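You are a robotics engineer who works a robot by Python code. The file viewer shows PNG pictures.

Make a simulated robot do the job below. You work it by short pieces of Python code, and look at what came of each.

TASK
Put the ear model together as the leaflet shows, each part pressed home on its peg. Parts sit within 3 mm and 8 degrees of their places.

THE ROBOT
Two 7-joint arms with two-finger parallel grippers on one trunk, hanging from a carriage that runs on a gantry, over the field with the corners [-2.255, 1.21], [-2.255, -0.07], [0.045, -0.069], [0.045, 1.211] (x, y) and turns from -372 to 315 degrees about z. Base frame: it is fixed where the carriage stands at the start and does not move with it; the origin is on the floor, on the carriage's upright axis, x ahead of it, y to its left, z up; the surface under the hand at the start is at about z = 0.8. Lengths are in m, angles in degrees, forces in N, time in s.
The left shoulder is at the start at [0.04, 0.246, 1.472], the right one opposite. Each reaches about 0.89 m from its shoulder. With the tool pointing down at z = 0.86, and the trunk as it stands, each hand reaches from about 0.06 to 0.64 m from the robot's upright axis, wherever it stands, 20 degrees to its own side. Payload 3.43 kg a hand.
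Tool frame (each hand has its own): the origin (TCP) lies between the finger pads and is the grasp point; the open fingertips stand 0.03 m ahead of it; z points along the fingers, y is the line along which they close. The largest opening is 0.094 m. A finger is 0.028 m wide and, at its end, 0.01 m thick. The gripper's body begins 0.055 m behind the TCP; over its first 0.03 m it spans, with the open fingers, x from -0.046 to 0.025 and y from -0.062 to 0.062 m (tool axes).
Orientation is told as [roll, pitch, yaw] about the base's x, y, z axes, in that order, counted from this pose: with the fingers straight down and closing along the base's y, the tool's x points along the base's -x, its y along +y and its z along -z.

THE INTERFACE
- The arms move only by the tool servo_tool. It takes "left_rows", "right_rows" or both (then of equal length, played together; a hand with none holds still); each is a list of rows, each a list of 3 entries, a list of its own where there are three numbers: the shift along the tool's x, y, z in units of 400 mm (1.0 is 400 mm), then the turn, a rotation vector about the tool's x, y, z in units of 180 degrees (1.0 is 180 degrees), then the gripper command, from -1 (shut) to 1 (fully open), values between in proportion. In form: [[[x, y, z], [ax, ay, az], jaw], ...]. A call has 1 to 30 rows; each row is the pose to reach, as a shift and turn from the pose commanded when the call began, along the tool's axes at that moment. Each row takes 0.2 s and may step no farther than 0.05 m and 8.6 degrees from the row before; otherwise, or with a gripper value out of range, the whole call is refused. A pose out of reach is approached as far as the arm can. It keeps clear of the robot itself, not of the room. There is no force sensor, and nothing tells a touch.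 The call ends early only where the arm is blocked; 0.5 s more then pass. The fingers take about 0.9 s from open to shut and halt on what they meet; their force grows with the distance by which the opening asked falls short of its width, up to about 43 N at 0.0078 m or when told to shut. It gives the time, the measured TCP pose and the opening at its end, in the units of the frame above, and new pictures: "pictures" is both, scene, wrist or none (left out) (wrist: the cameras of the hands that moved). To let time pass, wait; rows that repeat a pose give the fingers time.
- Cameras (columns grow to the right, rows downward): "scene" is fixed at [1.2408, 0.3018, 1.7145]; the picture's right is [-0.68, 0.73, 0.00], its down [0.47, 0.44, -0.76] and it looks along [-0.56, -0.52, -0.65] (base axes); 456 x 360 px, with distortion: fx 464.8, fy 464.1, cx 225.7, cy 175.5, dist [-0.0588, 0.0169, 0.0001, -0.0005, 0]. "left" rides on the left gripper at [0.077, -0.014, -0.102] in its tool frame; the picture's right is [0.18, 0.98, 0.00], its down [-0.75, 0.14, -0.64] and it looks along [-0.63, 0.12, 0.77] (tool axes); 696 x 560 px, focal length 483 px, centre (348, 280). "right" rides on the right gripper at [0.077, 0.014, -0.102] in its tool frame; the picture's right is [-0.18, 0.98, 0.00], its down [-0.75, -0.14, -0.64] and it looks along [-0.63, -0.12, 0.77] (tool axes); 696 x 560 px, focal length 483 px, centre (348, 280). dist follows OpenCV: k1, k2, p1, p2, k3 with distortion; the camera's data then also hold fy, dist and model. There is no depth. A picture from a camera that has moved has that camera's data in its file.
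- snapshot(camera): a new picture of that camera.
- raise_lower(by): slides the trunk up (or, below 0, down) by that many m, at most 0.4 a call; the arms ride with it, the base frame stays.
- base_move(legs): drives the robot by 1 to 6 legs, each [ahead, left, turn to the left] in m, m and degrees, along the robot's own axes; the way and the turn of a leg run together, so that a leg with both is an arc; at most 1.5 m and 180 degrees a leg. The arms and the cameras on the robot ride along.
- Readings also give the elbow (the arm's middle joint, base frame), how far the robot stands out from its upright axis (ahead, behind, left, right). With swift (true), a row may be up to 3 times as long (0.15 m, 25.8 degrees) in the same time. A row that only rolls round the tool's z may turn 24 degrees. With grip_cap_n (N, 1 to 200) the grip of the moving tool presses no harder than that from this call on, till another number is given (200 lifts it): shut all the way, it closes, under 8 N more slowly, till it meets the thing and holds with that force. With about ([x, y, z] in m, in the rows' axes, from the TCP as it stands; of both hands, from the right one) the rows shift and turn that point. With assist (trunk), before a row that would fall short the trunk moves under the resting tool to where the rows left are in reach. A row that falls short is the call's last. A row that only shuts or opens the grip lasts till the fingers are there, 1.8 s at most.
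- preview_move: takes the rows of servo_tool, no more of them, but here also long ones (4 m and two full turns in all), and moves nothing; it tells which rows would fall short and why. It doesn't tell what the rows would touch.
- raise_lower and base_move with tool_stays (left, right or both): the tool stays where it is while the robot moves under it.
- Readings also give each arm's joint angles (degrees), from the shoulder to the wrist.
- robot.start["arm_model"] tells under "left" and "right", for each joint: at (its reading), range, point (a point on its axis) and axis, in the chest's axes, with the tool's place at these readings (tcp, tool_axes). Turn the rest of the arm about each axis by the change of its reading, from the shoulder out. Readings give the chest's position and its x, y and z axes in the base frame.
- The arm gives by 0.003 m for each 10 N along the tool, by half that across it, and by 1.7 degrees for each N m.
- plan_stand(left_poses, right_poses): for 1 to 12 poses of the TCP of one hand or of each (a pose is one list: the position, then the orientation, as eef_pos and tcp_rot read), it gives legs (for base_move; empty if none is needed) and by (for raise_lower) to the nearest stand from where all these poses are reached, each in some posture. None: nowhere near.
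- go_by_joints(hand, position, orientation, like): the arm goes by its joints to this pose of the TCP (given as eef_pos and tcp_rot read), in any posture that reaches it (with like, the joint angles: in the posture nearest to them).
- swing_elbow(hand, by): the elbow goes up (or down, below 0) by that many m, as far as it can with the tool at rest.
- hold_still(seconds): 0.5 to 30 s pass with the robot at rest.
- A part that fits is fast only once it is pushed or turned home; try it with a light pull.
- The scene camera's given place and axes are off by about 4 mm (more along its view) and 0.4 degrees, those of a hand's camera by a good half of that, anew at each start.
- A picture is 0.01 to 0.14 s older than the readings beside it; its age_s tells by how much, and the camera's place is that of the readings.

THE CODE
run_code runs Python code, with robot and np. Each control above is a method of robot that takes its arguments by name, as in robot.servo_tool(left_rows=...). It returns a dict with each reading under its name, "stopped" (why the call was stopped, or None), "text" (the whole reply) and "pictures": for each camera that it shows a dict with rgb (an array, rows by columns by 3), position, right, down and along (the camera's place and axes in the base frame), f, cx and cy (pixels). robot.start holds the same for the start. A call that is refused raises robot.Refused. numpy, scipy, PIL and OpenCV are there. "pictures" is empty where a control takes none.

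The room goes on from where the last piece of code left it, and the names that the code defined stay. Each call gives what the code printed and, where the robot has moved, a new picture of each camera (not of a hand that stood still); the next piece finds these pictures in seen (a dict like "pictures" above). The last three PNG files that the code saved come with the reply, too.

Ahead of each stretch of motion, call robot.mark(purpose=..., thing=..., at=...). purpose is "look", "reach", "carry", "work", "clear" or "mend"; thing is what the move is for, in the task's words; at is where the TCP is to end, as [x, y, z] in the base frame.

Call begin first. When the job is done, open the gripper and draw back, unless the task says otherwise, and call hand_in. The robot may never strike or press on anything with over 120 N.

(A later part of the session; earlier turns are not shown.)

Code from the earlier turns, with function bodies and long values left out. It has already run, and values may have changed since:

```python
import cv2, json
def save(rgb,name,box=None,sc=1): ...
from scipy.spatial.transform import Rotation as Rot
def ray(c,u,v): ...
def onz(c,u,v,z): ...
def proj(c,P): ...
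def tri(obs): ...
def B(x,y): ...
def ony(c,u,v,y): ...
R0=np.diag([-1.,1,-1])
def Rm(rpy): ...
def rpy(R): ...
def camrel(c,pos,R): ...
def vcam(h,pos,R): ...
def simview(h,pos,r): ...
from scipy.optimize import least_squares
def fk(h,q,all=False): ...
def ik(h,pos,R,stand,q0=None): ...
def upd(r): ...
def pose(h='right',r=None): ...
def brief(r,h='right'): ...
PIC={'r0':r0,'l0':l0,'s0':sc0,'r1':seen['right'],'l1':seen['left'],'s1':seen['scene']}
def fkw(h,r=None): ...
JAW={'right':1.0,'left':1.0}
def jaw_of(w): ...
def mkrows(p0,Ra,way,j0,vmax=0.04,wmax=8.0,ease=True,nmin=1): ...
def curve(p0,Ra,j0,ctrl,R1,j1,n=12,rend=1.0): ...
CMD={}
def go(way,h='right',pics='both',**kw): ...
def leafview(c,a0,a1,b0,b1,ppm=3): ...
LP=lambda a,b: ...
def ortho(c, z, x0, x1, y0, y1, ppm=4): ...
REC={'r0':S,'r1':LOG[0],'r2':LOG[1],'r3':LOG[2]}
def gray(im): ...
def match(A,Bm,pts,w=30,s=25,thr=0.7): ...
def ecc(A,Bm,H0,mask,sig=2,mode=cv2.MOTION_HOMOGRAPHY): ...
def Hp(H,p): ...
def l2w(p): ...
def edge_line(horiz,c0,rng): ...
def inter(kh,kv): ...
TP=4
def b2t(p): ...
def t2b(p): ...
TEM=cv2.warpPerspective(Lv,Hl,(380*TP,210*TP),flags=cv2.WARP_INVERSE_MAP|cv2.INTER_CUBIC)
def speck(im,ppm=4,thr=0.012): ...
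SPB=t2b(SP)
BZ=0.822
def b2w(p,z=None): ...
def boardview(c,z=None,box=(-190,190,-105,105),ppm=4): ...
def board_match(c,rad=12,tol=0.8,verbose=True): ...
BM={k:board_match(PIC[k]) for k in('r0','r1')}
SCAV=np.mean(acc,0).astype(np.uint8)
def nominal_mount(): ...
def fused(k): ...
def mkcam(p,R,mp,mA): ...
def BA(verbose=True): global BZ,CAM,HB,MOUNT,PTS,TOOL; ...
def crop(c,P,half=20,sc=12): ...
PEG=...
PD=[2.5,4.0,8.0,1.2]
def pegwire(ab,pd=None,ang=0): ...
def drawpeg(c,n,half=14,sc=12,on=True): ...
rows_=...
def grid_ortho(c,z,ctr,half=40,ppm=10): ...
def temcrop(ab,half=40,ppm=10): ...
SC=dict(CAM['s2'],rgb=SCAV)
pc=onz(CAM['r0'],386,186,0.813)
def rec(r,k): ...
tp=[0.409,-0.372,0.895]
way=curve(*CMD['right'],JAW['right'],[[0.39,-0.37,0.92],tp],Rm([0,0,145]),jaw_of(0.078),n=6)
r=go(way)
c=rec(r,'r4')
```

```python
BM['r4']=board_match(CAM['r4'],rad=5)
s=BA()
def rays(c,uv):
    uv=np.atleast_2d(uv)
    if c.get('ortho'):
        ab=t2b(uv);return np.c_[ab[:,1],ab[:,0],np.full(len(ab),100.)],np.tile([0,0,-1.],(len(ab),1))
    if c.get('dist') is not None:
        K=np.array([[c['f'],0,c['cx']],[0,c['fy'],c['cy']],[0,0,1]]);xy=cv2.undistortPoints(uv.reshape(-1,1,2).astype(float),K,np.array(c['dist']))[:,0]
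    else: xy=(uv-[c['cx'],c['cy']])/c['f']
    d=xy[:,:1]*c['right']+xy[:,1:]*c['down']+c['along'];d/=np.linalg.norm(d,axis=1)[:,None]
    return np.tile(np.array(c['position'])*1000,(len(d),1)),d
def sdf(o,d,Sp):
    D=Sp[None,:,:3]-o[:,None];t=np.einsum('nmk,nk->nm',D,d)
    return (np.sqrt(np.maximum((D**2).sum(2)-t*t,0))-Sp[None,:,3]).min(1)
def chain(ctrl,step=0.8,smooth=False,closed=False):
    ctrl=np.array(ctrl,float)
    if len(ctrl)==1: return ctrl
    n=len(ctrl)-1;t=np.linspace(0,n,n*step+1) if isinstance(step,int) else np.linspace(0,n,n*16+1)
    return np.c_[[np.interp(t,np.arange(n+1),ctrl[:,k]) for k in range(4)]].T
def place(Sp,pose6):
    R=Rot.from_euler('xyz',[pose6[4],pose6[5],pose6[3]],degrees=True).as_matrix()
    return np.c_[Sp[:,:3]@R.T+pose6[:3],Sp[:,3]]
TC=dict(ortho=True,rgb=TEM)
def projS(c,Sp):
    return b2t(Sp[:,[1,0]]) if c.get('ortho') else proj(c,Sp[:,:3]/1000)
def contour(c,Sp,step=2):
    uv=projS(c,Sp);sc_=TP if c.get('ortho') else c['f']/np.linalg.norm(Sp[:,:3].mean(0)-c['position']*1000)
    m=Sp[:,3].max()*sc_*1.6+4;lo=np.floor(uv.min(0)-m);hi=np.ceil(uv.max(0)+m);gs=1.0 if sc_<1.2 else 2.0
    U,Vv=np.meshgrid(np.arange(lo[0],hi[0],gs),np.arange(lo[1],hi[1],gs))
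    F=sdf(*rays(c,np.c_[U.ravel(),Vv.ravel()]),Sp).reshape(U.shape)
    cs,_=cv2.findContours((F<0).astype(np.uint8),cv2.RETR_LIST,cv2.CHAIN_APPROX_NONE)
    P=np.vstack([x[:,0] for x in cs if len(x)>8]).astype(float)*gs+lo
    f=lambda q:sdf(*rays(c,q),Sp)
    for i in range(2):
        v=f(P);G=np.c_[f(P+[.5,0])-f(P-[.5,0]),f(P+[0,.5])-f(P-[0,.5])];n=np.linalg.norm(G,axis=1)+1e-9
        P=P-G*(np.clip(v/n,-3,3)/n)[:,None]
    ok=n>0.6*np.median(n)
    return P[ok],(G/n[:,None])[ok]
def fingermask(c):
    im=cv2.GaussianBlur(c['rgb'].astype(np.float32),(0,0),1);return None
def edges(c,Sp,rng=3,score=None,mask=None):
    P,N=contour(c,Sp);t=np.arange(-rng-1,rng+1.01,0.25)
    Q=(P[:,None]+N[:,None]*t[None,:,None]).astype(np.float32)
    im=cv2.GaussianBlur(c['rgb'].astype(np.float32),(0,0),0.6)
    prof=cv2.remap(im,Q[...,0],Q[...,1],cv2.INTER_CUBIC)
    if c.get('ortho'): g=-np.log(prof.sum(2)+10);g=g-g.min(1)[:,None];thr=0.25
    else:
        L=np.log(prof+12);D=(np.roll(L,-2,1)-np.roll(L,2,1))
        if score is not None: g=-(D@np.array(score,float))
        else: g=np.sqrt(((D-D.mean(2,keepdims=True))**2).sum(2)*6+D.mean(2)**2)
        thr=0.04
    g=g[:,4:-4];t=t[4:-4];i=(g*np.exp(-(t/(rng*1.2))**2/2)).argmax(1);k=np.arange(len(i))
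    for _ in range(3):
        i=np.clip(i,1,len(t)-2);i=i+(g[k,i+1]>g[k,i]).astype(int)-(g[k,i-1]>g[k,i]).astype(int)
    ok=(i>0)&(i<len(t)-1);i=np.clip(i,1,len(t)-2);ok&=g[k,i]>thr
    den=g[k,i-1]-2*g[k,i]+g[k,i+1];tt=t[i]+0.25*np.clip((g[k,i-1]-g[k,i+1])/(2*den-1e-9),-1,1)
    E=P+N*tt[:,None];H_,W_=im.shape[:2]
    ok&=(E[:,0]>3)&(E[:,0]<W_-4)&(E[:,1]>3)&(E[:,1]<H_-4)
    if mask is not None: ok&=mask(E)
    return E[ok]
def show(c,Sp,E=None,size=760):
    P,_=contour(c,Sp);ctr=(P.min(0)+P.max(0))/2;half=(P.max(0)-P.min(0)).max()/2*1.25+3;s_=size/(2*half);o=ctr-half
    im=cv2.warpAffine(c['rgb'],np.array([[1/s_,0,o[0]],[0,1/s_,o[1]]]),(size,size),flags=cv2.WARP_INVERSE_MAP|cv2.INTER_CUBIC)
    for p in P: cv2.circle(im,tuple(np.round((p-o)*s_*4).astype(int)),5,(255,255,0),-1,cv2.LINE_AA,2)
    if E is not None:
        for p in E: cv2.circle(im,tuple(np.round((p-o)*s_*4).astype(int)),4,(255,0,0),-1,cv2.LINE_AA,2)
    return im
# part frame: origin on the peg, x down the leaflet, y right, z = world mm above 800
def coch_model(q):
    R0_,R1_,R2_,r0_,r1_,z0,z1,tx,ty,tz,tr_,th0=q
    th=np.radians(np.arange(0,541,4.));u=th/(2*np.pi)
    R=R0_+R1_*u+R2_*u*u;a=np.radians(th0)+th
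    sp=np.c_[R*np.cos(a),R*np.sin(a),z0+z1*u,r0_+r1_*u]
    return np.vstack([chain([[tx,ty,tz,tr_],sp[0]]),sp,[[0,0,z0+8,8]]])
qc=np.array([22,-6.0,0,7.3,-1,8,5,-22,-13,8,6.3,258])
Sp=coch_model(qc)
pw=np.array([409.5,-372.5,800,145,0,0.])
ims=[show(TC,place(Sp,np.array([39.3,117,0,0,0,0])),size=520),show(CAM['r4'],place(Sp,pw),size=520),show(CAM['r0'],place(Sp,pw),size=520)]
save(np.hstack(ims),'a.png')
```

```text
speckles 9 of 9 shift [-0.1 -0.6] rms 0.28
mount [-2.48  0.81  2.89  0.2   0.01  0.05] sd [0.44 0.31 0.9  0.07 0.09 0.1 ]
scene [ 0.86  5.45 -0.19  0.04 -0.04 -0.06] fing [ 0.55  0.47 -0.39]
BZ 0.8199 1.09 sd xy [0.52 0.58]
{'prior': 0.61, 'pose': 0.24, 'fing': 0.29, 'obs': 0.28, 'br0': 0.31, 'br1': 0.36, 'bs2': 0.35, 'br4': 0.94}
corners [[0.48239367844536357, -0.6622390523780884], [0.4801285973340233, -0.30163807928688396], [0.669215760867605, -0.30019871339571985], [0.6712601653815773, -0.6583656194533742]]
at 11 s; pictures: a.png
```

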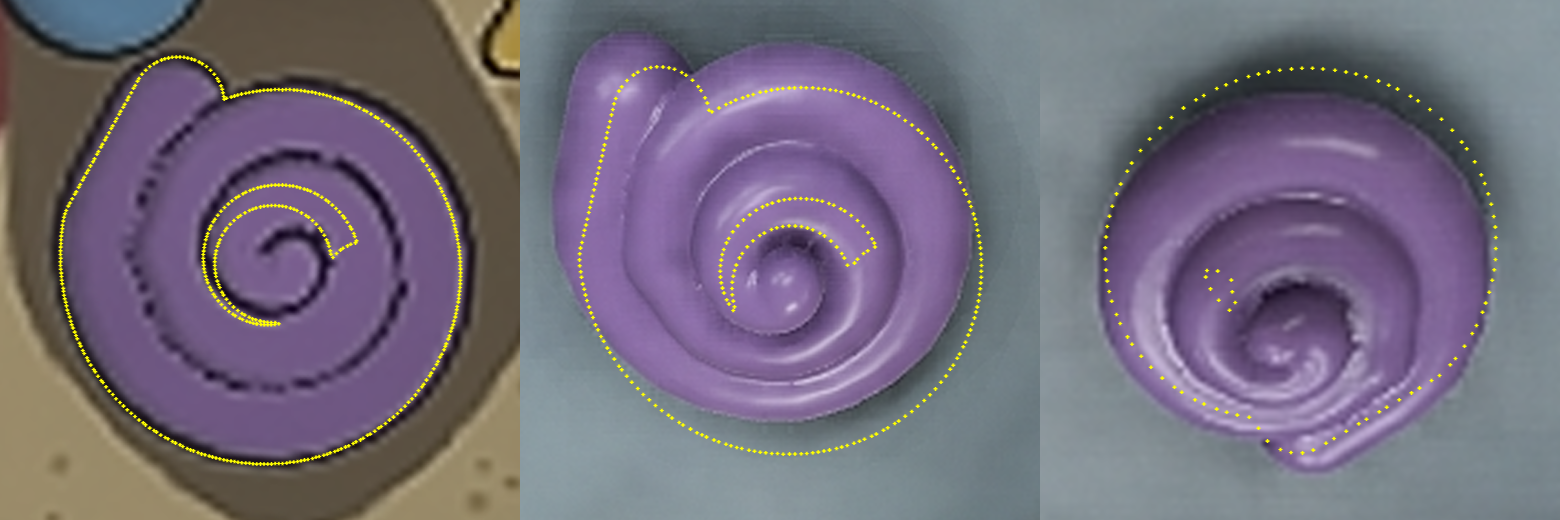

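```python
def coch_model(q):
    R0_,R1_,R2_,r0_,r1_,z0,z1,tx,ty,tz,tr_,th0,ox,oy=q
    th=np.radians(np.arange(0,481,4.));u=th/(2*np.pi)
    R=R0_+R1_*u+R2_*u*u;a=np.radians(th0)+th
    sp=np.c_[R*np.cos(a)+ox,R*np.sin(a)+oy,z0+z1*u,r0_+r1_*u]
    return np.vstack([chain([[tx,ty,tz,tr_],sp[0]]),sp,[[0,0,z0+3,15]]])
PART={}
def fitpart(name,model,q0,qsd,org,pw,views,its=(8,5,3,2,2),psd=(50,50,1e-3,50,1e-3,1e-3),tmask=None,score=None,masks={},verbose=True):
    q0=np.array(q0,float);qsd=np.array(qsd,float);x=np.zeros(len(q0)+7);pw=np.array(pw,float);psd=np.array(psd,float)
    tp_=np.array([org[1],org[0],0,0,0,0.])
    def un(x): return model(q0+x[:-7]*qsd),pw+x[-7:-1]*psd,x[-1]*0.5+0.3
    for rg in its:
        Sp,p6,bias=un(x)
        E={k:edges(CAM[k] if k!='S' else SC,place(Sp,p6),rg if k!='S' else min(rg,2),score,masks.get(k)) for k in views}
        St=place(Sp,tp_);St[:,3]+=bias;ET=edges(TC,St,max(rg,4),mask=tmask)
        RY={k:rays(CAM[k] if k!='S' else SC,E[k]) for k in views};RT=rays(TC,ET)
        def res(x,parts=False):
            Sp,p6,bias=un(x);W=place(Sp,p6)
            out={k:sdf(*RY[k],W)/(0.5 if k!='S' else 1.2) for k in views};out['T']=(sdf(*RT,place(Sp,tp_))-bias)/0.7;out['p']=x
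            return out if parts else np.concatenate(list(out.values()))
        s=least_squares(res,x,loss='soft_l1',f_scale=0.5,max_nfev=15);x=s.x
    Sp,p6,bias=un(x);q=q0+x[:-7]*qsd
    PART[name]=dict(model=model,q=q,Sp=Sp,org=np.array(org,float),pose=p6,bias=bias,score=score)
    if verbose:
        print(name,'q',q.round(2),'\npose',p6.round(2),'bias',round(bias,2),{k:(len(v),round(float(np.median(np.abs(v))),2)) for k,v in res(x,True).items()})
        St=place(Sp,tp_);St[:,3]+=bias
        ims=[show(TC,St,ET,520)]+[show(CAM[k] if k!='S' else SC,place(Sp,p6),E[k],520) for k in views]
        while len(ims)%3: ims.append(ims[0]*0)
        save(np.vstack([np.hstack(ims[i:i+3]) for i in range(0,len(ims),3)]),'fit.png')
    return PART[name]
q0=[22,-5,0,7.3,-1,5,5,-22,-13,5,6.3,258,0,0];qsd=[3,3,1,2,1,8,4,3,3,8,2,15,1.5,1.5]
P_=fitpart('coch',coch_model,q0,qsd,(117,39.3),[412.3,-373.2,800,145,0,0],['r4','r0','S'],its=(10,8,5,3,2,2),score=(0.4,-1,0.6))
```

```text
coch q [ 25.86  -8.81   0.04   5.04  -0.36   5.55   5.32 -19.97 -13.94   5.03
   8.2  249.95  -0.95   1.16] 
pose [ 414.24 -373.09  800.    145.47    0.      0.  ] bias 0.1 {'r4': (209, 0.22), 'r0': (103, 0.52), 'S': (45, 0.45), 'T': (396, 0.18), 'p': (21, 0.31)}
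at 11 s; pictures: fit.png
```

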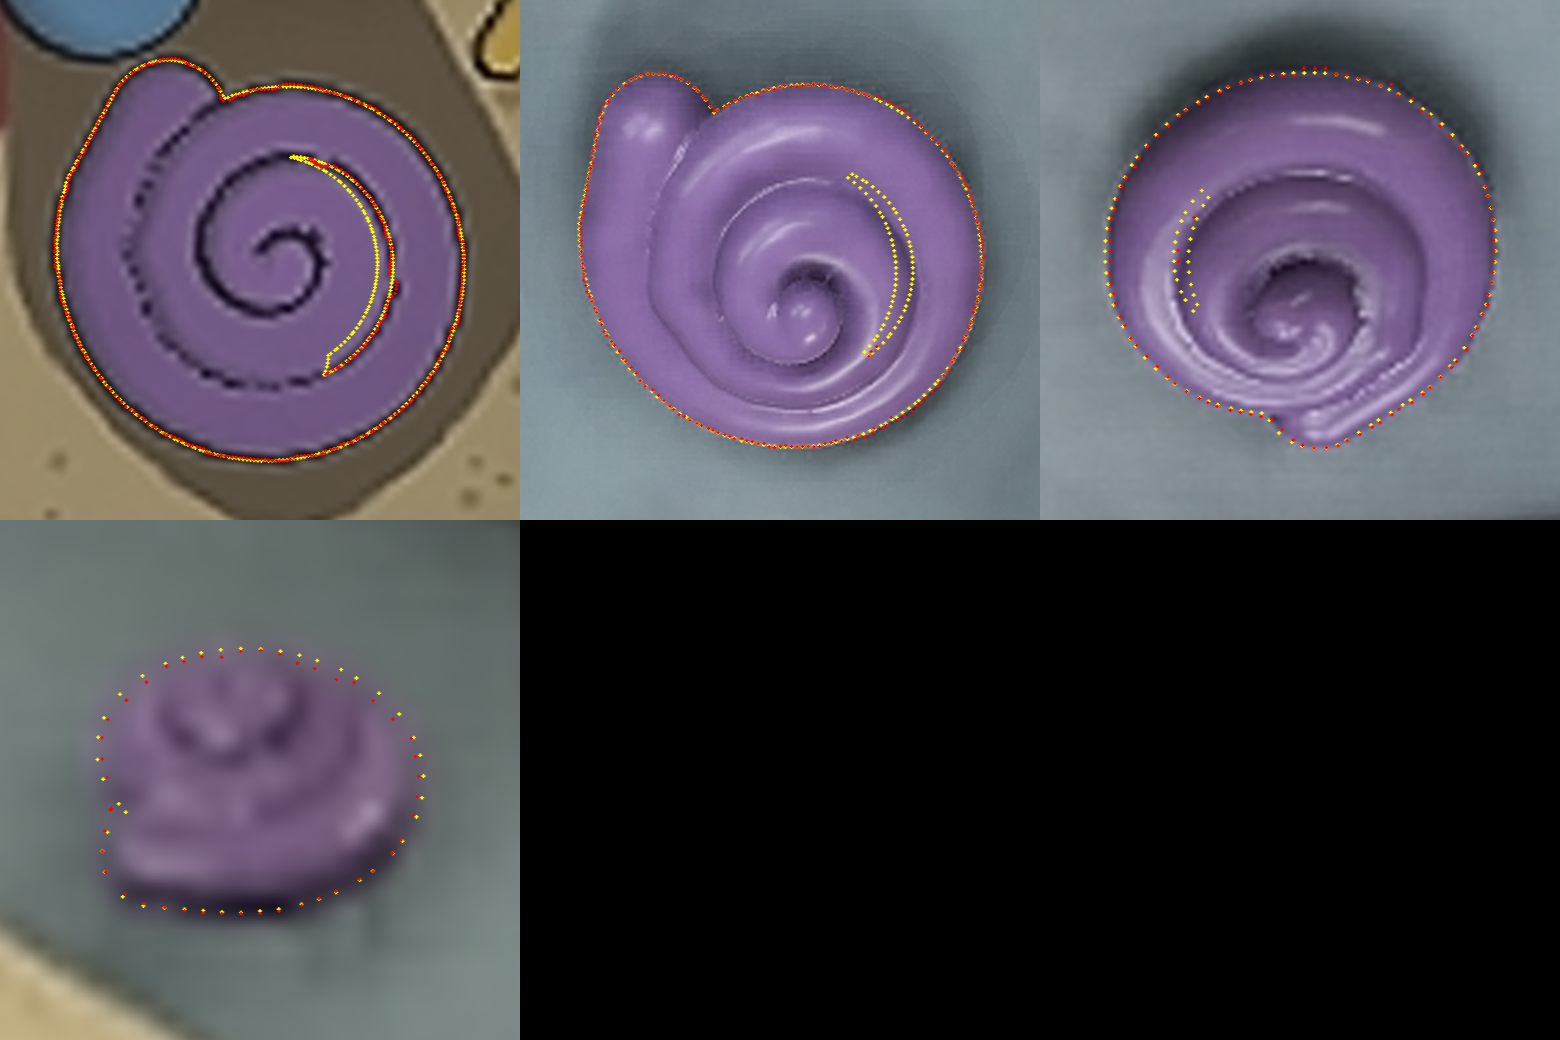

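```python
def coch_model(q):
    R0_,R1_,R2_,r0_,r1_,z0,z1,tx,ty,tz,tr_,th0,ox,oy=q
    th=np.radians(np.arange(0,481,4.));u=th/(2*np.pi)
    R=R0_+R1_*u+R2_*u*u;a=np.radians(th0)+th
    sp=np.c_[R*np.cos(a)+ox,R*np.sin(a)+oy,z0+z1*u,r0_+r1_*u]
    return np.vstack([chain([[tx,ty,tz,tr_],sp[0]]),sp,[[0,0,z0+3,20]]])
q0=[22.5,-6.5,0,8,-1.5,6,5,-20,-14,6,8,250,0,0];qsd=[3,3,1,2,1.5,8,4,3,3,8,2,15,1.5,1.5]
P_=fitpart('coch',coch_model,q0,qsd,(117,39.3),[414.2,-373.1,800,145.5,0,0],['r4','r0','S'],its=(6,5,3,2,2),score=(0.4,-1,0.6))
ims=[]
for z in(0.795,0.800,0.805):
    ims.append(np.hstack([ortho(cc,z,0.66,0.73,-0.33,-0.21,4) for cc in (CAM['r1'],SC)]))
save(np.vstack(ims),'a.png')
```

```text
coch q [ 24.77  -7.15  -0.09   6.1   -1.89   5.35   5.69 -19.86 -13.95   5.06
   8.3  250.52  -0.97   1.14] 
pose [ 414.25 -373.1   800.    145.54    0.      0.  ] bias 0.1 {'r4': (207, 0.24), 'r0': (100, 0.49), 'S': (44, 0.49), 'T': (320, 0.17), 'p': (21, 0.09)}
at 11 s; pictures: fit.png, a.png
```

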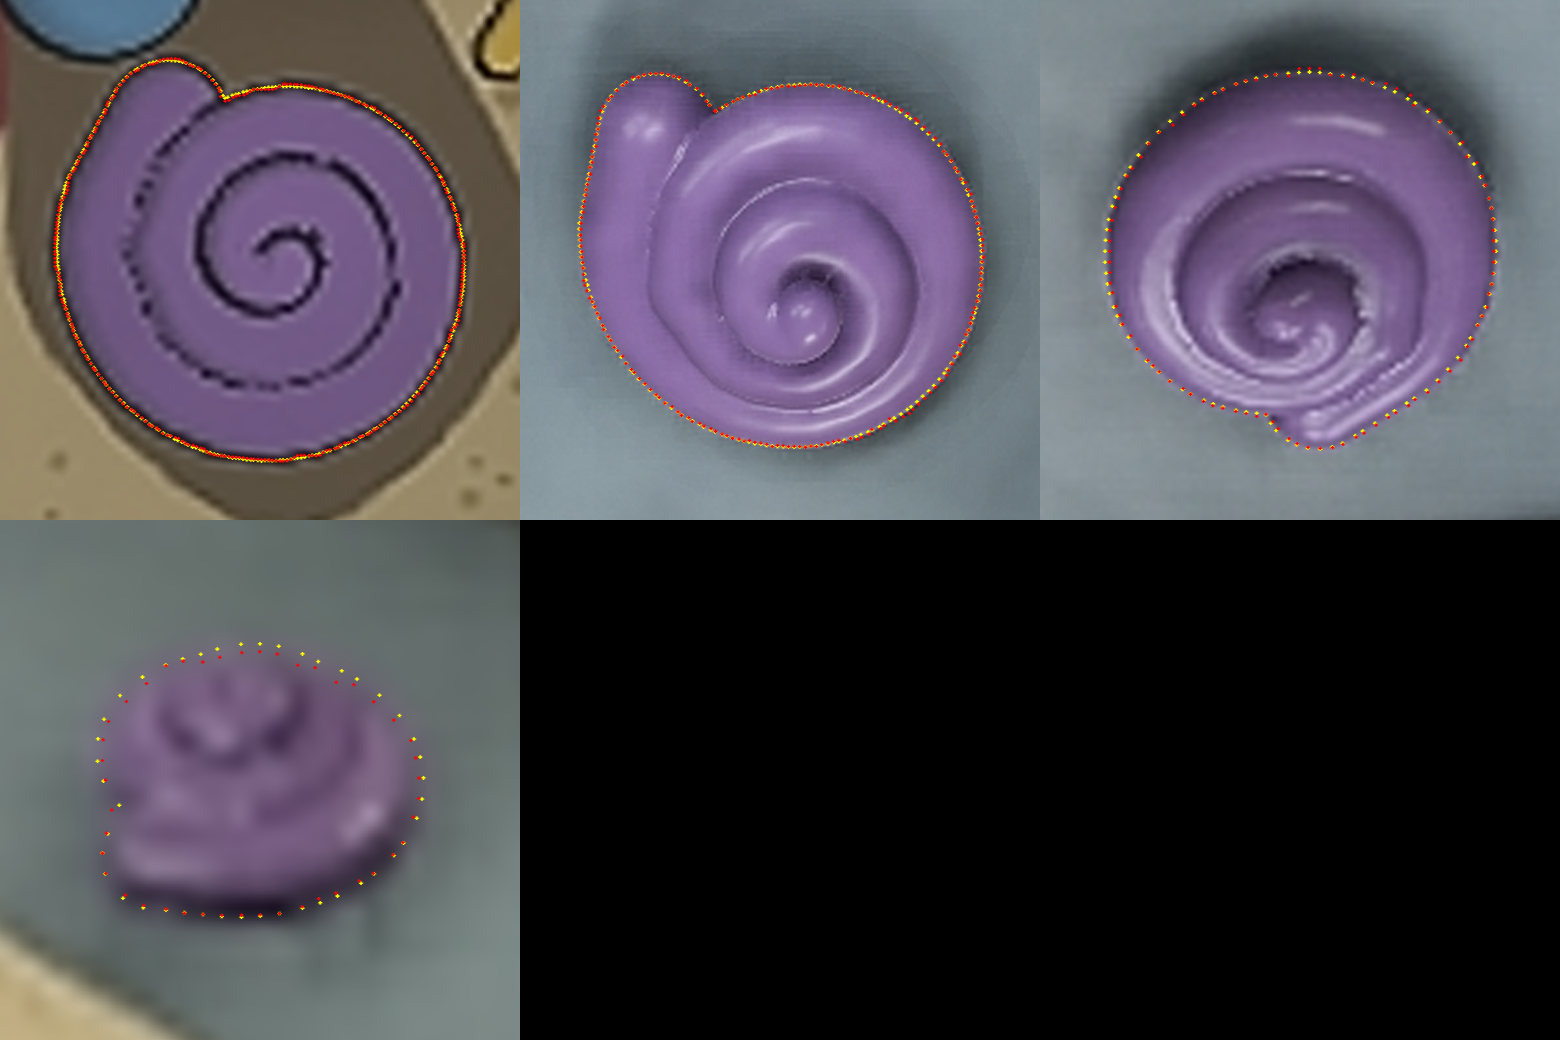

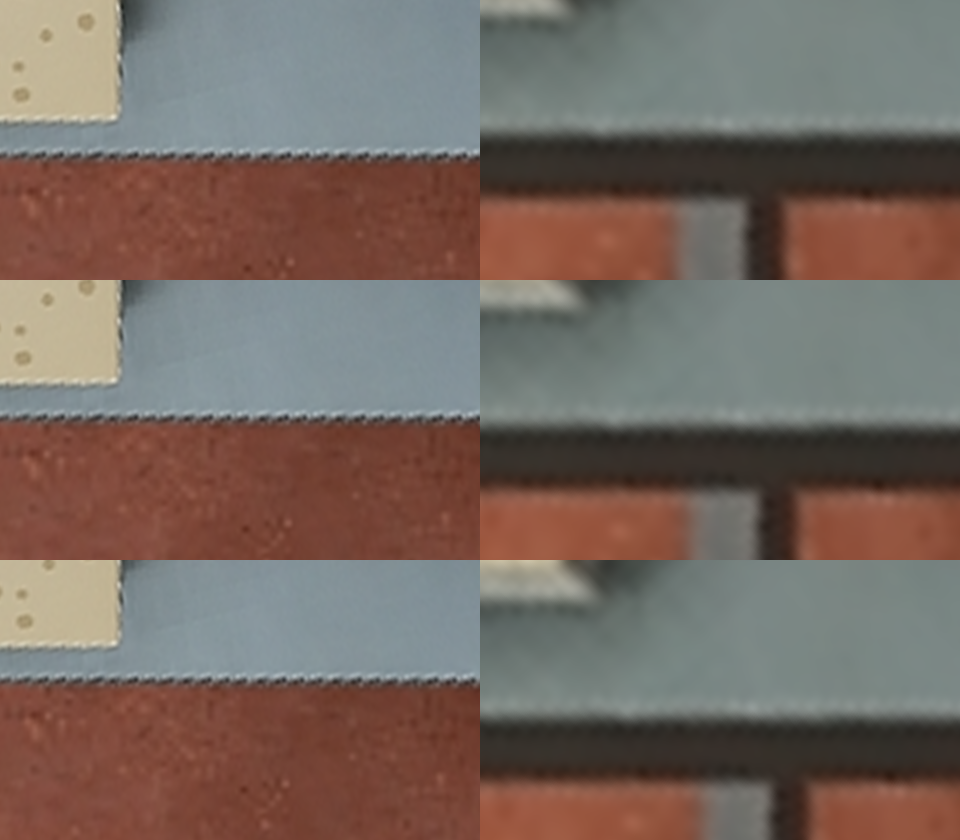

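```python
def anchor(k,g=0.6):
    p,R=TOOL[k];pc_,Rc=CMD['right']
    CMD['right']=(pc_+g*(p-pc_),Rot.from_rotvec(g*Rot.from_matrix(R@Rc.T).as_rotvec()).as_matrix()@Rc)
anchor('r4')
def Rz(d): return Rot.from_euler('z',d,degrees=True).as_matrix()
Sp=PART['coch']['Sp'];i0=np.argmin(Sp[:,1]-Sp[:,3]);i1=np.argmax(Sp[:,1]+Sp[:,3]);print(Sp[i0],Sp[i1])
mid=np.array([(Sp[i0,0]+Sp[i1,0])/2,(Sp[i0,1]-Sp[i0,3]+Sp[i1,1]+Sp[i1,3])/2,0])
p6=PART['coch']['pose'];g=(p6[:3]+Rz(p6[3])@mid)/1000;g[2]=0.832;print(g)
Rg=Rm([0,0,p6[3]])
robot.mark(purpose='reach',thing='cochlea',at=list(map(float,g)))
r=go([(g+[0,0,0.03],Rg,jaw_of(0.074),0.03),(g,Rg,jaw_of(0.074),0.02)])
c=rec(r,'r5')
save(show(c,place(Sp,p6)),'a.png')
```

```text
[ -2.4567 -23.2679   5.6016   6.0115] [ 0.2951 21.9515  8.4458  5.0663]
[ 0.4158 -0.3728  0.832 ]
t 12.4 stop None [0.4147, -0.373, 0.8315] [0.0, 0.1, 145.7] w 0.077 q [-18.1, 60.0, -29.8, 93.2, -40.5, -30.8, -38.9] elb [0.2756, -0.5449, 1.2865] chest [0.0435, -0.0643, 1.4713]
rows 4 err mm [-1.1 -0.2 -0.5]
fused [ 0.4156 -0.372   0.8319] [ -0.08   0.1  145.82] vs cmd [-0.2  0.8 -0.1]
at 12 s; pictures: scene, right, a.png
```

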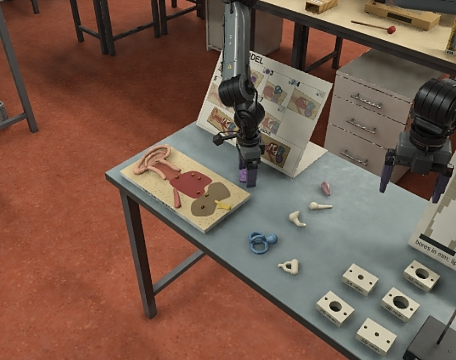

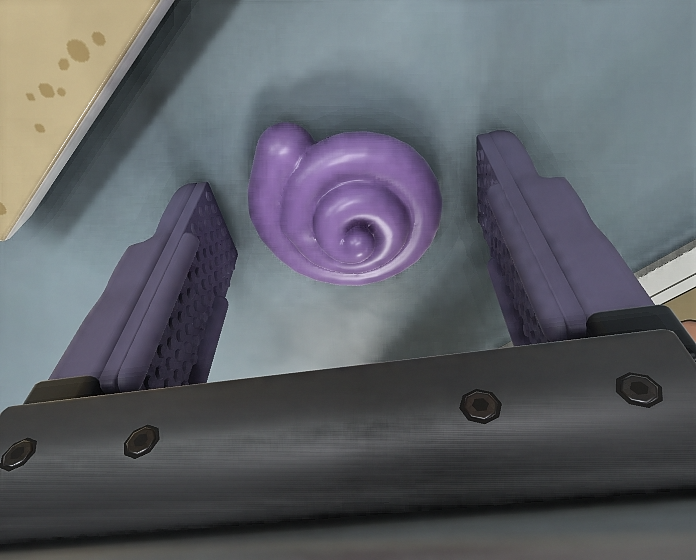

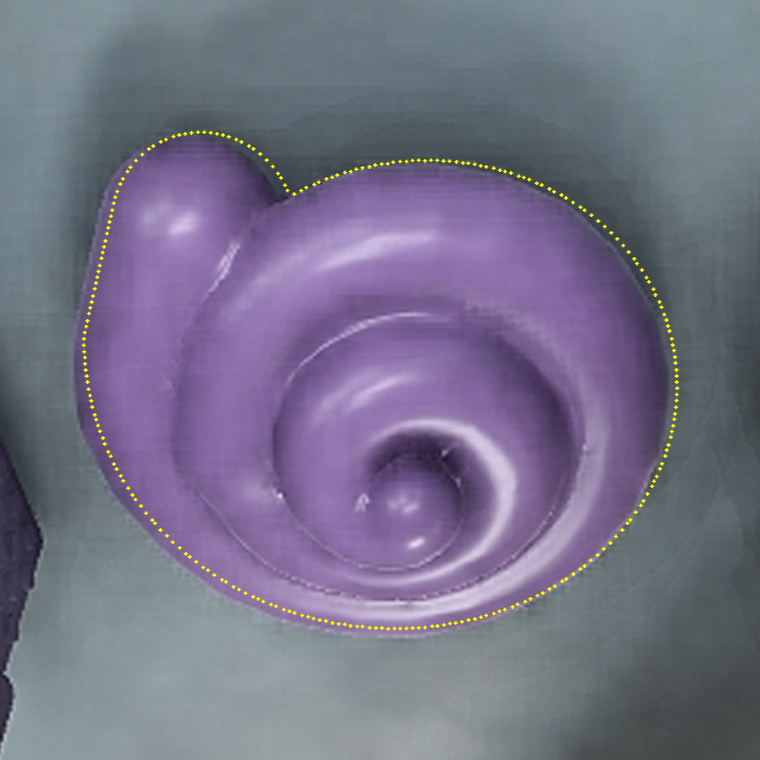

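```python
def grip(j,pics='wrist',**kw):
    r=upd(robot.servo_tool(right_rows=[[[0,0,0],[0,0,0],j]],pictures=pics,**kw));JAW['right']=j;brief(r);return r
r=grip(-1.0)
c=rec(r,'r6')
def fitpose(name,c,p6,psd=(3,3,3,5,5,5),its=(6,4,2,2),mask=None,Sp=None,score='d',prior=None,out='fit.png'):
    Sp=PART[name]['Sp'] if Sp is None else Sp;p0=np.array(p6,float);psd=np.array(psd,float);x=np.zeros(6)
    if isinstance(score,str): score=PART[name]['score']
    for rg in its:
        E=edges(c,place(Sp,p0+x*psd),rg,score,mask);RY=rays(c,E)
        s=least_squares(lambda x:np.r_[sdf(*RY,place(Sp,p0+x*psd))/0.4,x],x,loss='soft_l1',f_scale=0.4);x=s.x
    p=p0+x*psd;print(name,'pose',p.round(2),'n',len(E),'med mm',round(float(np.median(np.abs(s.fun[:-6])))*0.4,3))
    if out: save(show(c,place(Sp,p),E),out)
    return p
def toolcam(k):
    # the camera in a frame where the tool is upright at the origin, yaw 0
    return dict(mkcam(np.zeros(3),R0,MOUNT['p'],MOUNT['A']),rgb=PIC[k]['rgb'])
def T6(p6):
    T_=np.eye(4);T_[:3,:3]=Rot.from_euler('xyz',[p6[4],p6[5],p6[3]],degrees=True).as_matrix();T_[:3,3]=p6[:3];return T_
def P6(T_):
    e=Rot.from_matrix(T_[:3,:3]).as_euler('xyz',degrees=True);return np.r_[T_[:3,3],e[2],e[0],e[1]]
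def TT(p,R):
    T_=np.eye(4);T_[:3,:3]=R@R0.T;T_[:3,3]=np.array(p)*1000;return T_
h0=P6(np.linalg.inv(TT(*TOOL['r5']))@T6(p6));print(h0)
h5=fitpose('coch',toolcam('r5'),h0,psd=(3,3,3,5,.2,.2),out='a.png')
h6=fitpose('coch',toolcam('r6'),h5,out='b.png')
```

```text
t 13.4 stop None [0.4149, -0.373, 0.8316] [0.0, 0.1, 145.7] w 0.0553 q [-18.1, 60.0, -29.8, 93.1, -40.5, -30.8, -38.9] elb [0.2756, -0.5449, 1.2865] chest [0.0436, -0.0643, 1.4713]
fused [ 0.4157 -0.3724  0.8318] [ -0.05   0.13 145.79] vs cmd [-0.1  0.4 -0.2]
[  0.5112   1.7116 -31.9097  -0.282    0.0808  -0.1036]
coch pose [  0.57   0.66 -31.25  -0.38  -0.03  -0.43] n 261 med mm 0.077
coch pose [  1.04   1.03 -31.72  -0.29  -0.11  -1.08] n 253 med mm 0.071
at 13 s; pictures: scene, right, a.png, b.png
```

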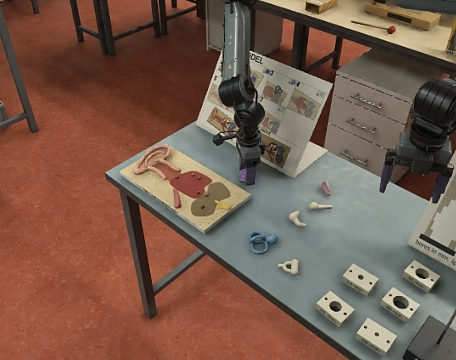

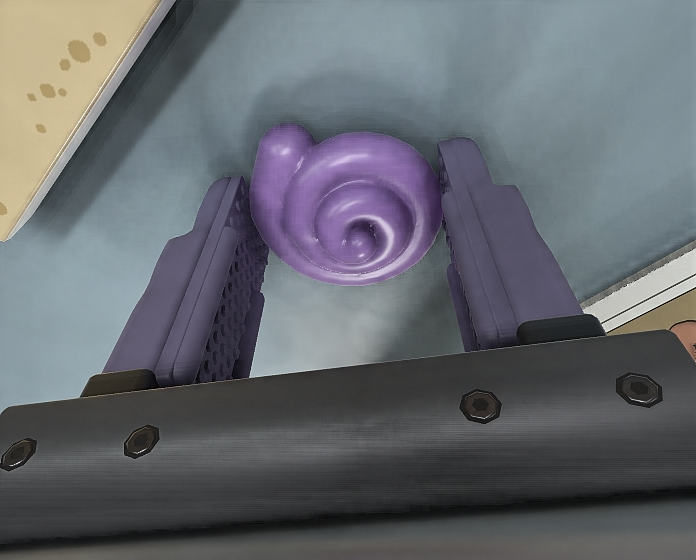

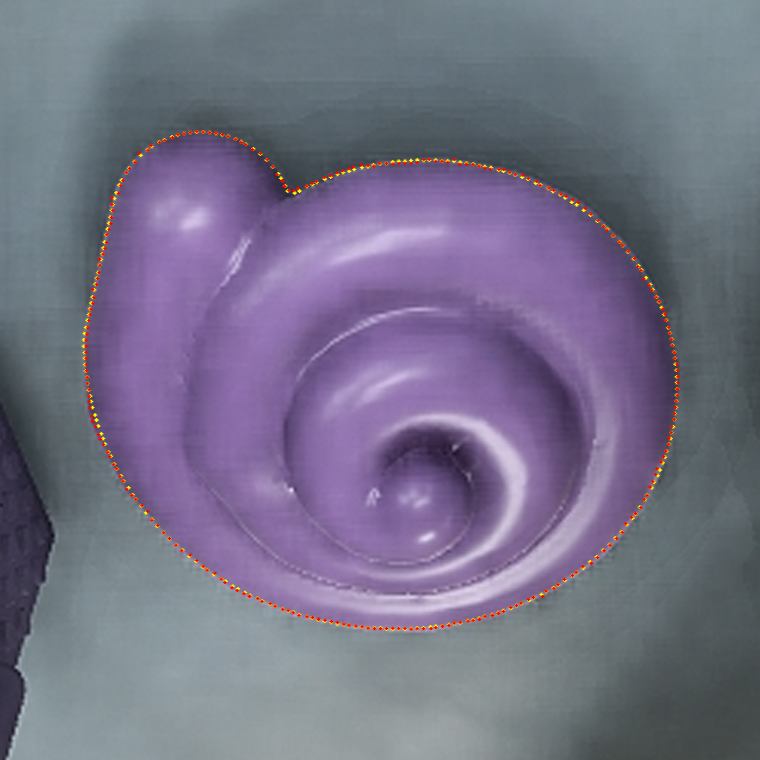

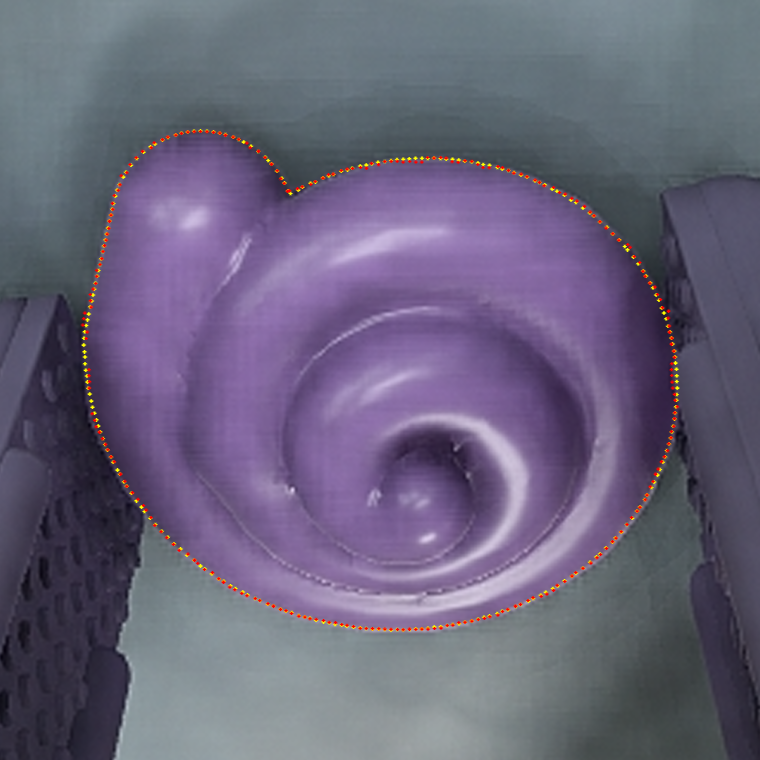

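```python
def board_yaw():
    a=b2w([(20,0),(120,0)]);d=a[1]-a[0];return np.degrees(np.arctan2(-d[0],d[1]))
def tcp_for(name,h,dz,ab=None,level=False):
    """TCP pose that puts the part (in-hand pose h) at its place, dz mm above its table-rest height"""
    o=b2w(PART[name]['org'] if ab is None else ab)[0]*1000
    hh=np.array(h,float)
    if level: hh[4:]=0
    T_=T6(np.array([o[0],o[1],800+dz,board_yaw(),0,0]))@np.linalg.inv(T6(hh))
    return T_[:3,3]/1000,T_[:3,:3]@R0
hc=np.array([0.9,1.0,-31.5,-0.3,0,0])
tp,Rt=tcp_for('coch',hc,70);print(tp,rpy(Rt),board_yaw())
robot.mark(purpose='carry',thing='cochlea',at=[float(tp[0]),float(tp[1]),0.853])
p,R=CMD['right']
way=[(p+[0,0,0.025],R,-1.0,0.025)]+curve(p+[0,0,0.025],R,-1,[p+[0,0,0.09],tp+[-0.03,0,0.02],tp],Rt,-1,n=14)
r=go(way)
c=rec(r,'r7')
```

```text
[ 0.6135 -0.3645  0.9015] [0.     0.     0.6434] 0.34341032961618134
t 18.1 stop None [0.6129, -0.364, 0.9003] [-0.2, 0.2, 1.1] w 0.0553 q [9.0, 42.5, -4.4, 65.0, -72.7, -45.0, 87.7] elb [0.3417, -0.4444, 1.229] chest [0.0439, -0.0658, 1.4731]
rows 21 err mm [-0.6  0.5 -1.2]
fused [ 0.6135 -0.363   0.9007] [-0.22  0.14  1.01] vs cmd [-0.   1.5 -0.8]
at 18 s; pictures: scene, right
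```

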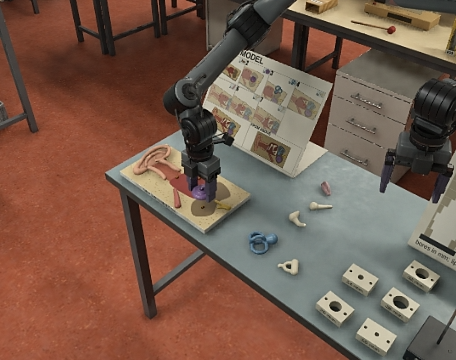

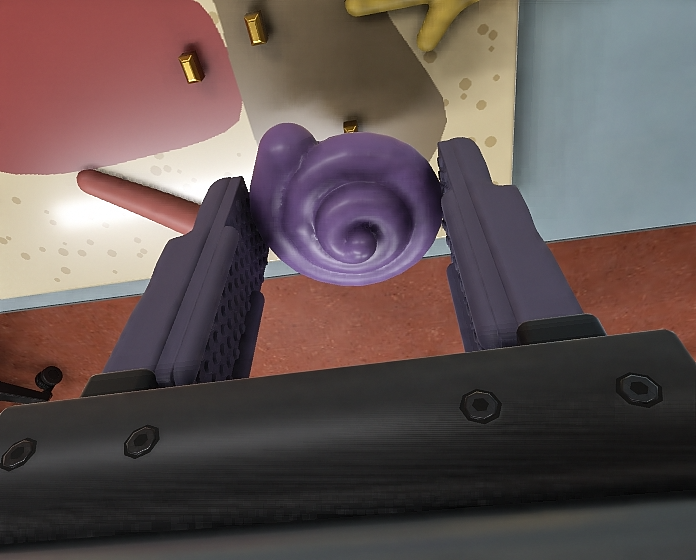

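```python
BM['r7']=board_match(CAM['r7'],rad=5)
for k in('r5',): BM[k]=board_match(CAM[k],rad=5)
s=BA();print(s.x[24:24+6*7].reshape(-1,6).round(2))
h7=fitpose('coch',toolcam('r7'),h6,out=None)
PEG={'coch':np.array([118.,39]),'can':np.array([93.6,-3.7]),'stap':np.array([67.8,4.0]),'drum':np.array([-25.3,-0.3]),'inc':np.array([26,-41.7]),'mal':np.array([0.9,-40.2])}
PD=[2.5,4.5,6.0,1.3]
rows_=[np.hstack([drawpeg(CAM['r7'],n,half=22,sc=11,on=o) for n in('can','stap','coch')]) for o in(0,1)]
save(np.vstack(rows_),'a.png')
```

```text
speckles 27 of 34 shift [ 0.4 -0. ] rms 0.12
speckles 6 of 6 shift [1.1 0.8] rms 0.17
mount [-2.51  0.95  2.9   0.25 -0.01  0.06] sd [0.33 0.25 0.9  0.07 0.08 0.08]
scene [ 0.25  5.78  0.74  0.07 -0.05 -0.  ] fing [ 0.54  0.43 -0.54]
BZ 0.8204 1.01 sd xy [0.37 0.38]
{'prior': 0.64, 'pose': 0.48, 'fing': 0.3, 'obs': 0.27, 'br0': 0.31, 'br1': 0.36, 'bs2': 0.35, 'br4': 0.94, 'br7': 0.34, 'br5': 0.58}
corners [[0.48292639083649724, -0.662180887396061], [0.48021523539999017, -0.3015864399747089], [0.6691423136978656, -0.30001187944825825], [0.6719112032604785, -0.658207422498253]]
[[ 0.21  0.2  -0.19 -0.01 -0.02  0.04]
 [-0.04 -0.16  0.02 -0.02  0.    0.05]
 [ 0.13 -0.03 -0.05 -0.01 -0.01 -0.01]
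 [-0.15  0.17  0.24 -0.    0.01 -0.01]
 [ 0.27  0.35  0.17  0.01 -0.01  0.01]
 [-0.45 -0.5  -0.44 -0.    0.01 -0.01]
 [ 0.   -0.1   0.22  0.01  0.01 -0.08]]
coch pose [  1.49   1.08 -31.5   -0.14   0.31  -2.49] n 252 med mm 0.089
at 18 s; pictures: a.png
```

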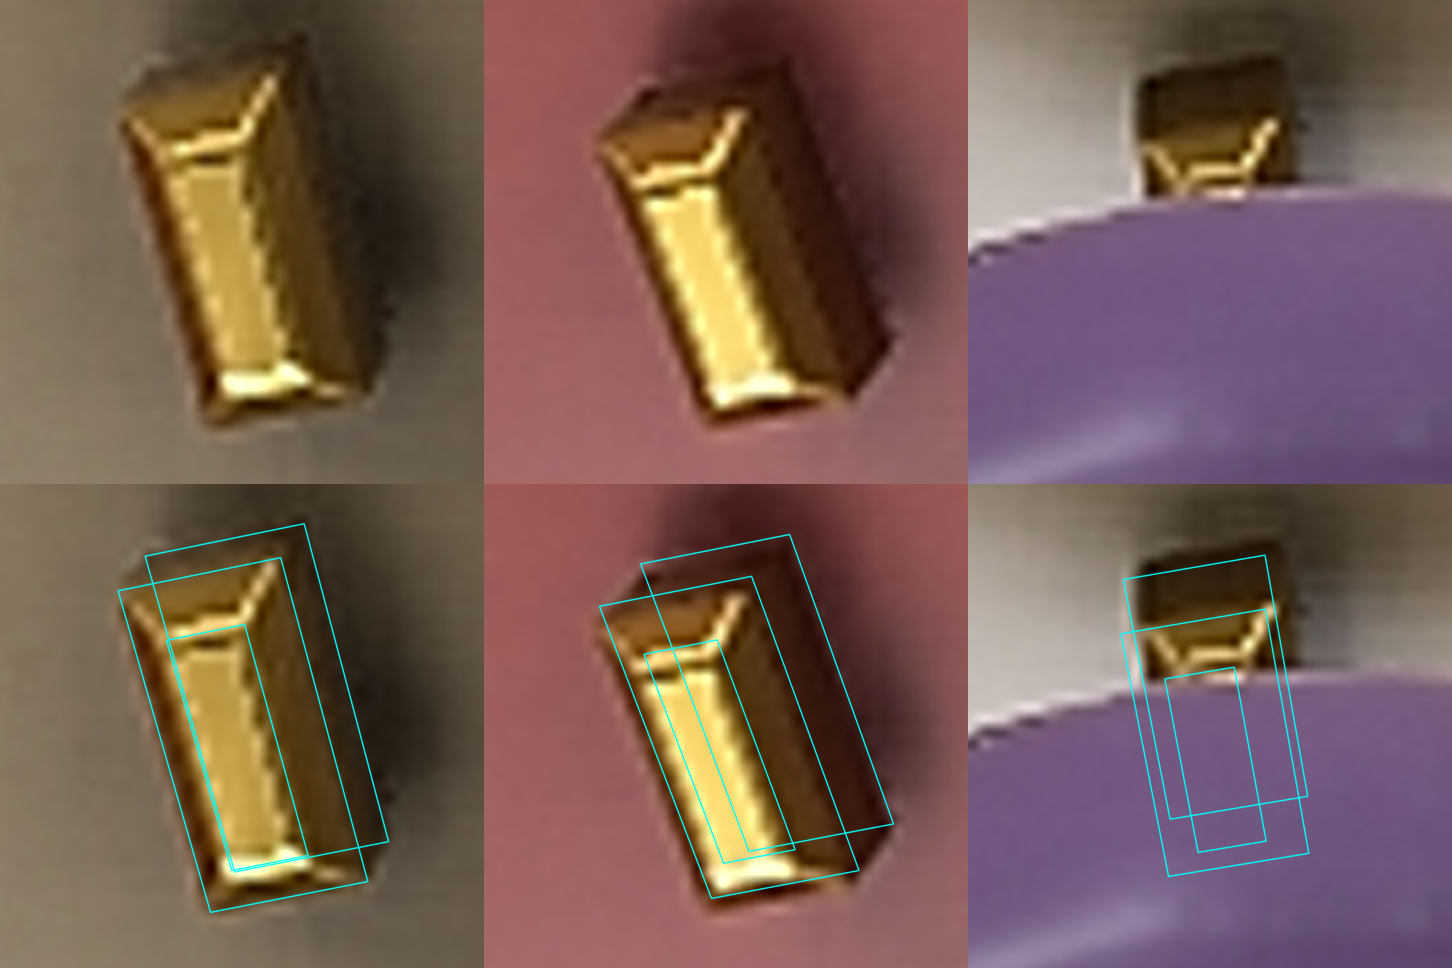

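```python
def flick(ka,kb,box,sc=4):
    f=lambda k:(lambda g:(g-cv2.GaussianBlur(g,(0,0),3))*400+128)(np.log(PIC[k]['rgb'].astype(np.float32).mean(2)+10))
    a,b=f(ka),f(kb);save(np.clip(np.dstack([a,b,b]),0,255).astype(np.uint8),'a.png',box,sc)
flick('r6','r7',(230,110,460,300),5)
h7b=fitpose('coch',toolcam('r7'),h5*[1,1,1,1,0,0],psd=(3,3,.3,5,.2,.2),out='b.png')
h6b=fitpose('coch',toolcam('r6'),h5*[1,1,1,1,0,0],psd=(3,3,.3,5,.2,.2),out=None)
h5b=fitpose('coch',toolcam('r5'),h5*[1,1,1,1,0,0],psd=(3,3,.3,5,.2,.2),out=None)
```

```text
coch pose [  1.31   1.1  -31.24  -0.31   0.03  -1.96] n 249 med mm 0.102
coch pose [  0.95   1.1  -31.43  -0.22  -0.02  -0.73] n 253 med mm 0.076
coch pose [  0.66   0.69 -31.24  -0.42  -0.09  -0.43] n 261 med mm 0.075
at 18 s; pictures: a.png, b.png
```

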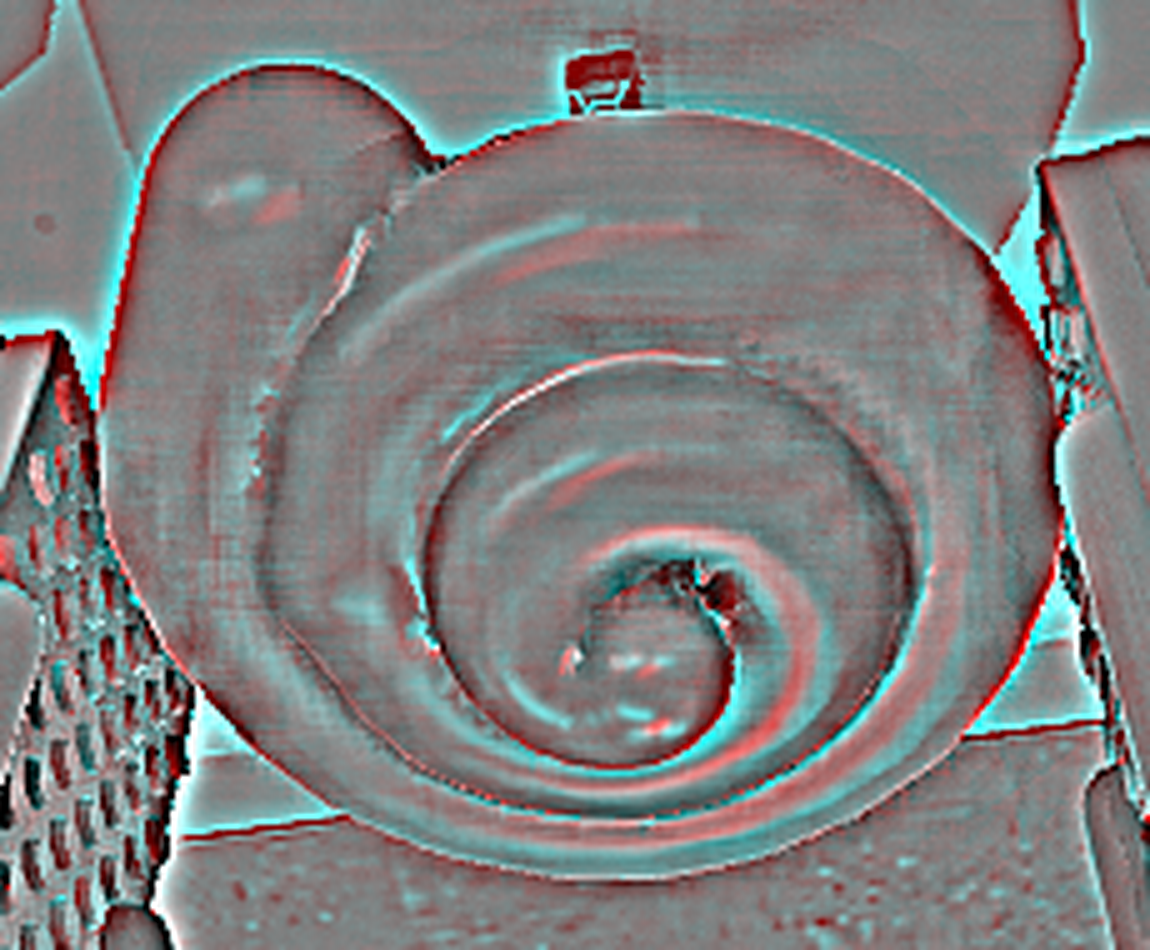

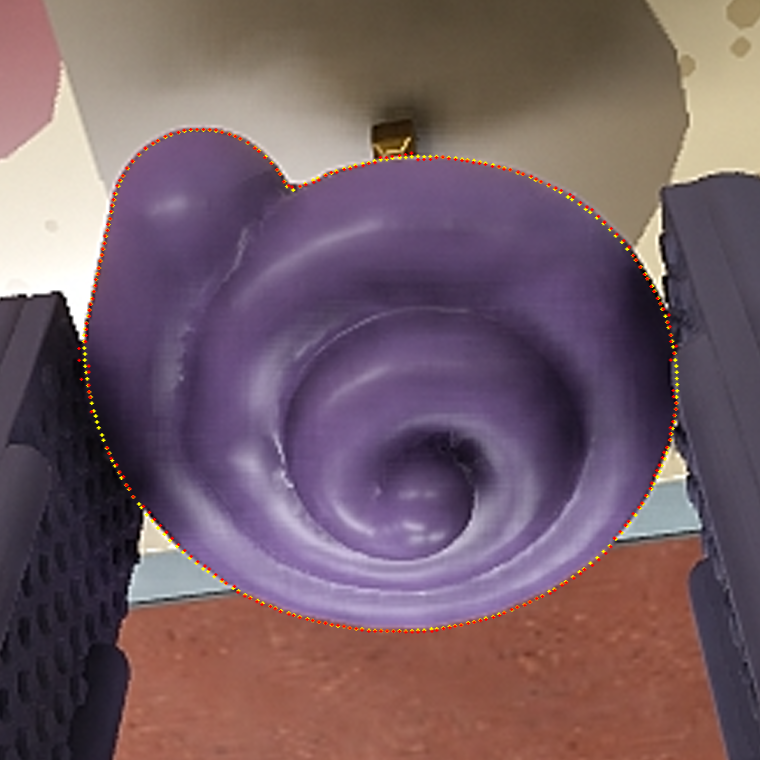

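```python
anchor('r7',1.0)
hc=np.array([0.9,1.1,-31.3,-0.3,0,0])
ab=np.array([117.15,39.45])
tp,Rt=tcp_for('coch',hc,31,ab);print(tp,rpy(Rt))
r=go([(tp,Rt,-1.0,0.02)],pics='wrist')
c=rec(r,'r8')
def locate(k,rad=4):
    """tool pose from the board's speckles, with the readings as prior"""
    m=board_match(CAM[k],rad=rad);BM[k]=m
    if m is None: print('no speckles');return TOOL[k]
    p0,Ra=fused(k);P=b2w(SPB[m[0]])
    def un(x): return p0+x[:3]/1000,Rot.from_rotvec(x[3:],degrees=True).as_matrix()@Ra
    def res(x):
        cc=mkcam(*un(x),MOUNT['p'],MOUNT['A']);return np.r_[((proj(cc,P)-m[1])/0.7).ravel(),x[:3]/0.6,x[3:]/0.08]
    s=least_squares(res,np.zeros(6),loss='soft_l1');TOOL[k]=un(s.x);CAM[k]=dict(mkcam(*TOOL[k],MOUNT['p'],MOUNT['A']),rgb=PIC[k]['rgb'])
    print('located',TOOL[k][0],rpy(TOOL[k][1]).round(2),'corr',s.x.round(2),'vs cmd',((TOOL[k][0]-CMD['right'][0])*1000).round(2))
    return TOOL[k]
def part_err(name,k,h,ab=None):
    w=P6(TT(*TOOL[k])@T6(h));o=b2w(PART[name]['org'] if ab is None else ab)[0]*1000
    print(name,'off place: dx %.2f dy %.2f dz(above table rest) %.2f yaw %.2f roll %.2f pitch %.2f'%(w[0]-o[0],w[1]-o[1],w[2]-800,w[3]-board_yaw(),w[4],w[5]));return w
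locate('r8');part_err('coch','r8',hc,ab)
```

```text
[ 0.6138 -0.3642  0.8623] [0.     0.     0.7369]
t 19.1 stop None [0.6137, -0.365, 0.862] [0.2, -0.2, 0.5] w 0.0553 q [10.1, 40.6, -7.6, 57.8, -63.7, -42.8, 79.7] elb [0.3452, -0.4365, 1.2195] chest [0.0439, -0.0658, 1.4731]
rows 3 err mm [-0.1 -0.8 -0.3]
fused [ 0.614  -0.3653  0.8618] [ 0.1  -0.18  0.53] vs cmd [ 0.3 -1.1 -0.5]
speckles 21 of 24 shift [-0.9  1. ] rms 0.13
located [ 0.6131 -0.3643  0.8619] [ 0.1  -0.18  0.52] corr [-0.92  1.06  0.08 -0.01  0.   -0.01] vs cmd [-0.65 -0.05 -0.41]
coch off place: dx -0.55 dy -0.00 dz(above table rest) 30.59 yaw -0.22 roll 0.10 pitch -0.18
at 19 s; pictures: scene, right
```

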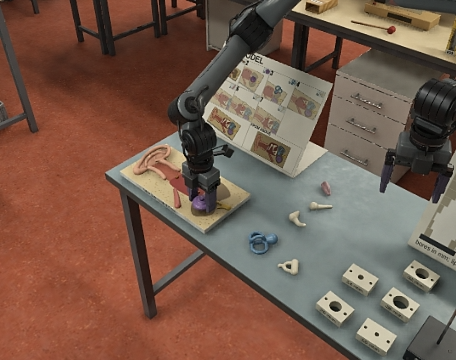

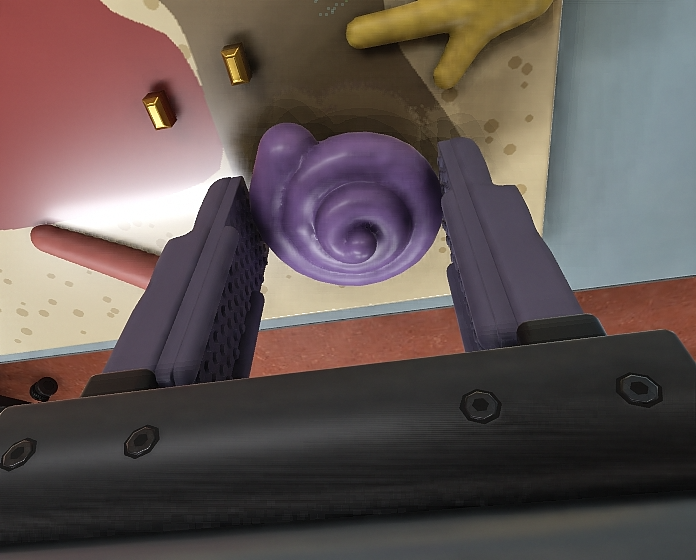

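```python
anchor('r8',0.9)
robot.mark(purpose='work',thing='cochlea',at=[0.6138,-0.3642,0.852])
t1,Rt=tcp_for('coch',hc,28,ab);t2,_=tcp_for('coch',hc,17,ab)
r=go([(t1,Rt,-1.0,0.003),(t2,Rt,-1.0,0.003)],pics='wrist',ease=False)
c=rec(r,'r9');locate('r9')
h9=fitpose('coch',toolcam('r9'),hc,out='b.png');part_err('coch','r9',hc,ab);flick('r8','r9',(230,110,460,300),4)
```

```text
t 20.3 stop None [0.6147, -0.3636, 0.8511] [0.0, 0.1, 0.6] w 0.0553 q [11.2, 39.8, -8.8, 55.1, -61.4, -42.2, 77.4] elb [0.3479, -0.432, 1.2185] chest [0.0439, -0.0658, 1.4732]
rows 5 err mm [0.9 0.6 2.8]
fused [ 0.6154 -0.3643  0.8513] [ 0.04 -0.07  0.58] vs cmd [ 1.6 -0.   3. ]
speckles 21 of 23 shift [0.2 1.2] rms 0.15
located [ 0.6144 -0.3643  0.8512] [ 0.02 -0.07  0.6 ] corr [-0.98 -0.08 -0.15 -0.02 -0.    0.01] vs cmd [ 0.62 -0.12  2.87]
coch pose [  0.83   1.12 -31.17   0.24   1.87  -1.93] n 245 med mm 0.121
coch off place: dx 0.66 dy -0.11 dz(above table rest) 19.87 yaw -0.14 roll 0.02 pitch -0.07
at 20 s; pictures: scene, right, b.png, a.png
```

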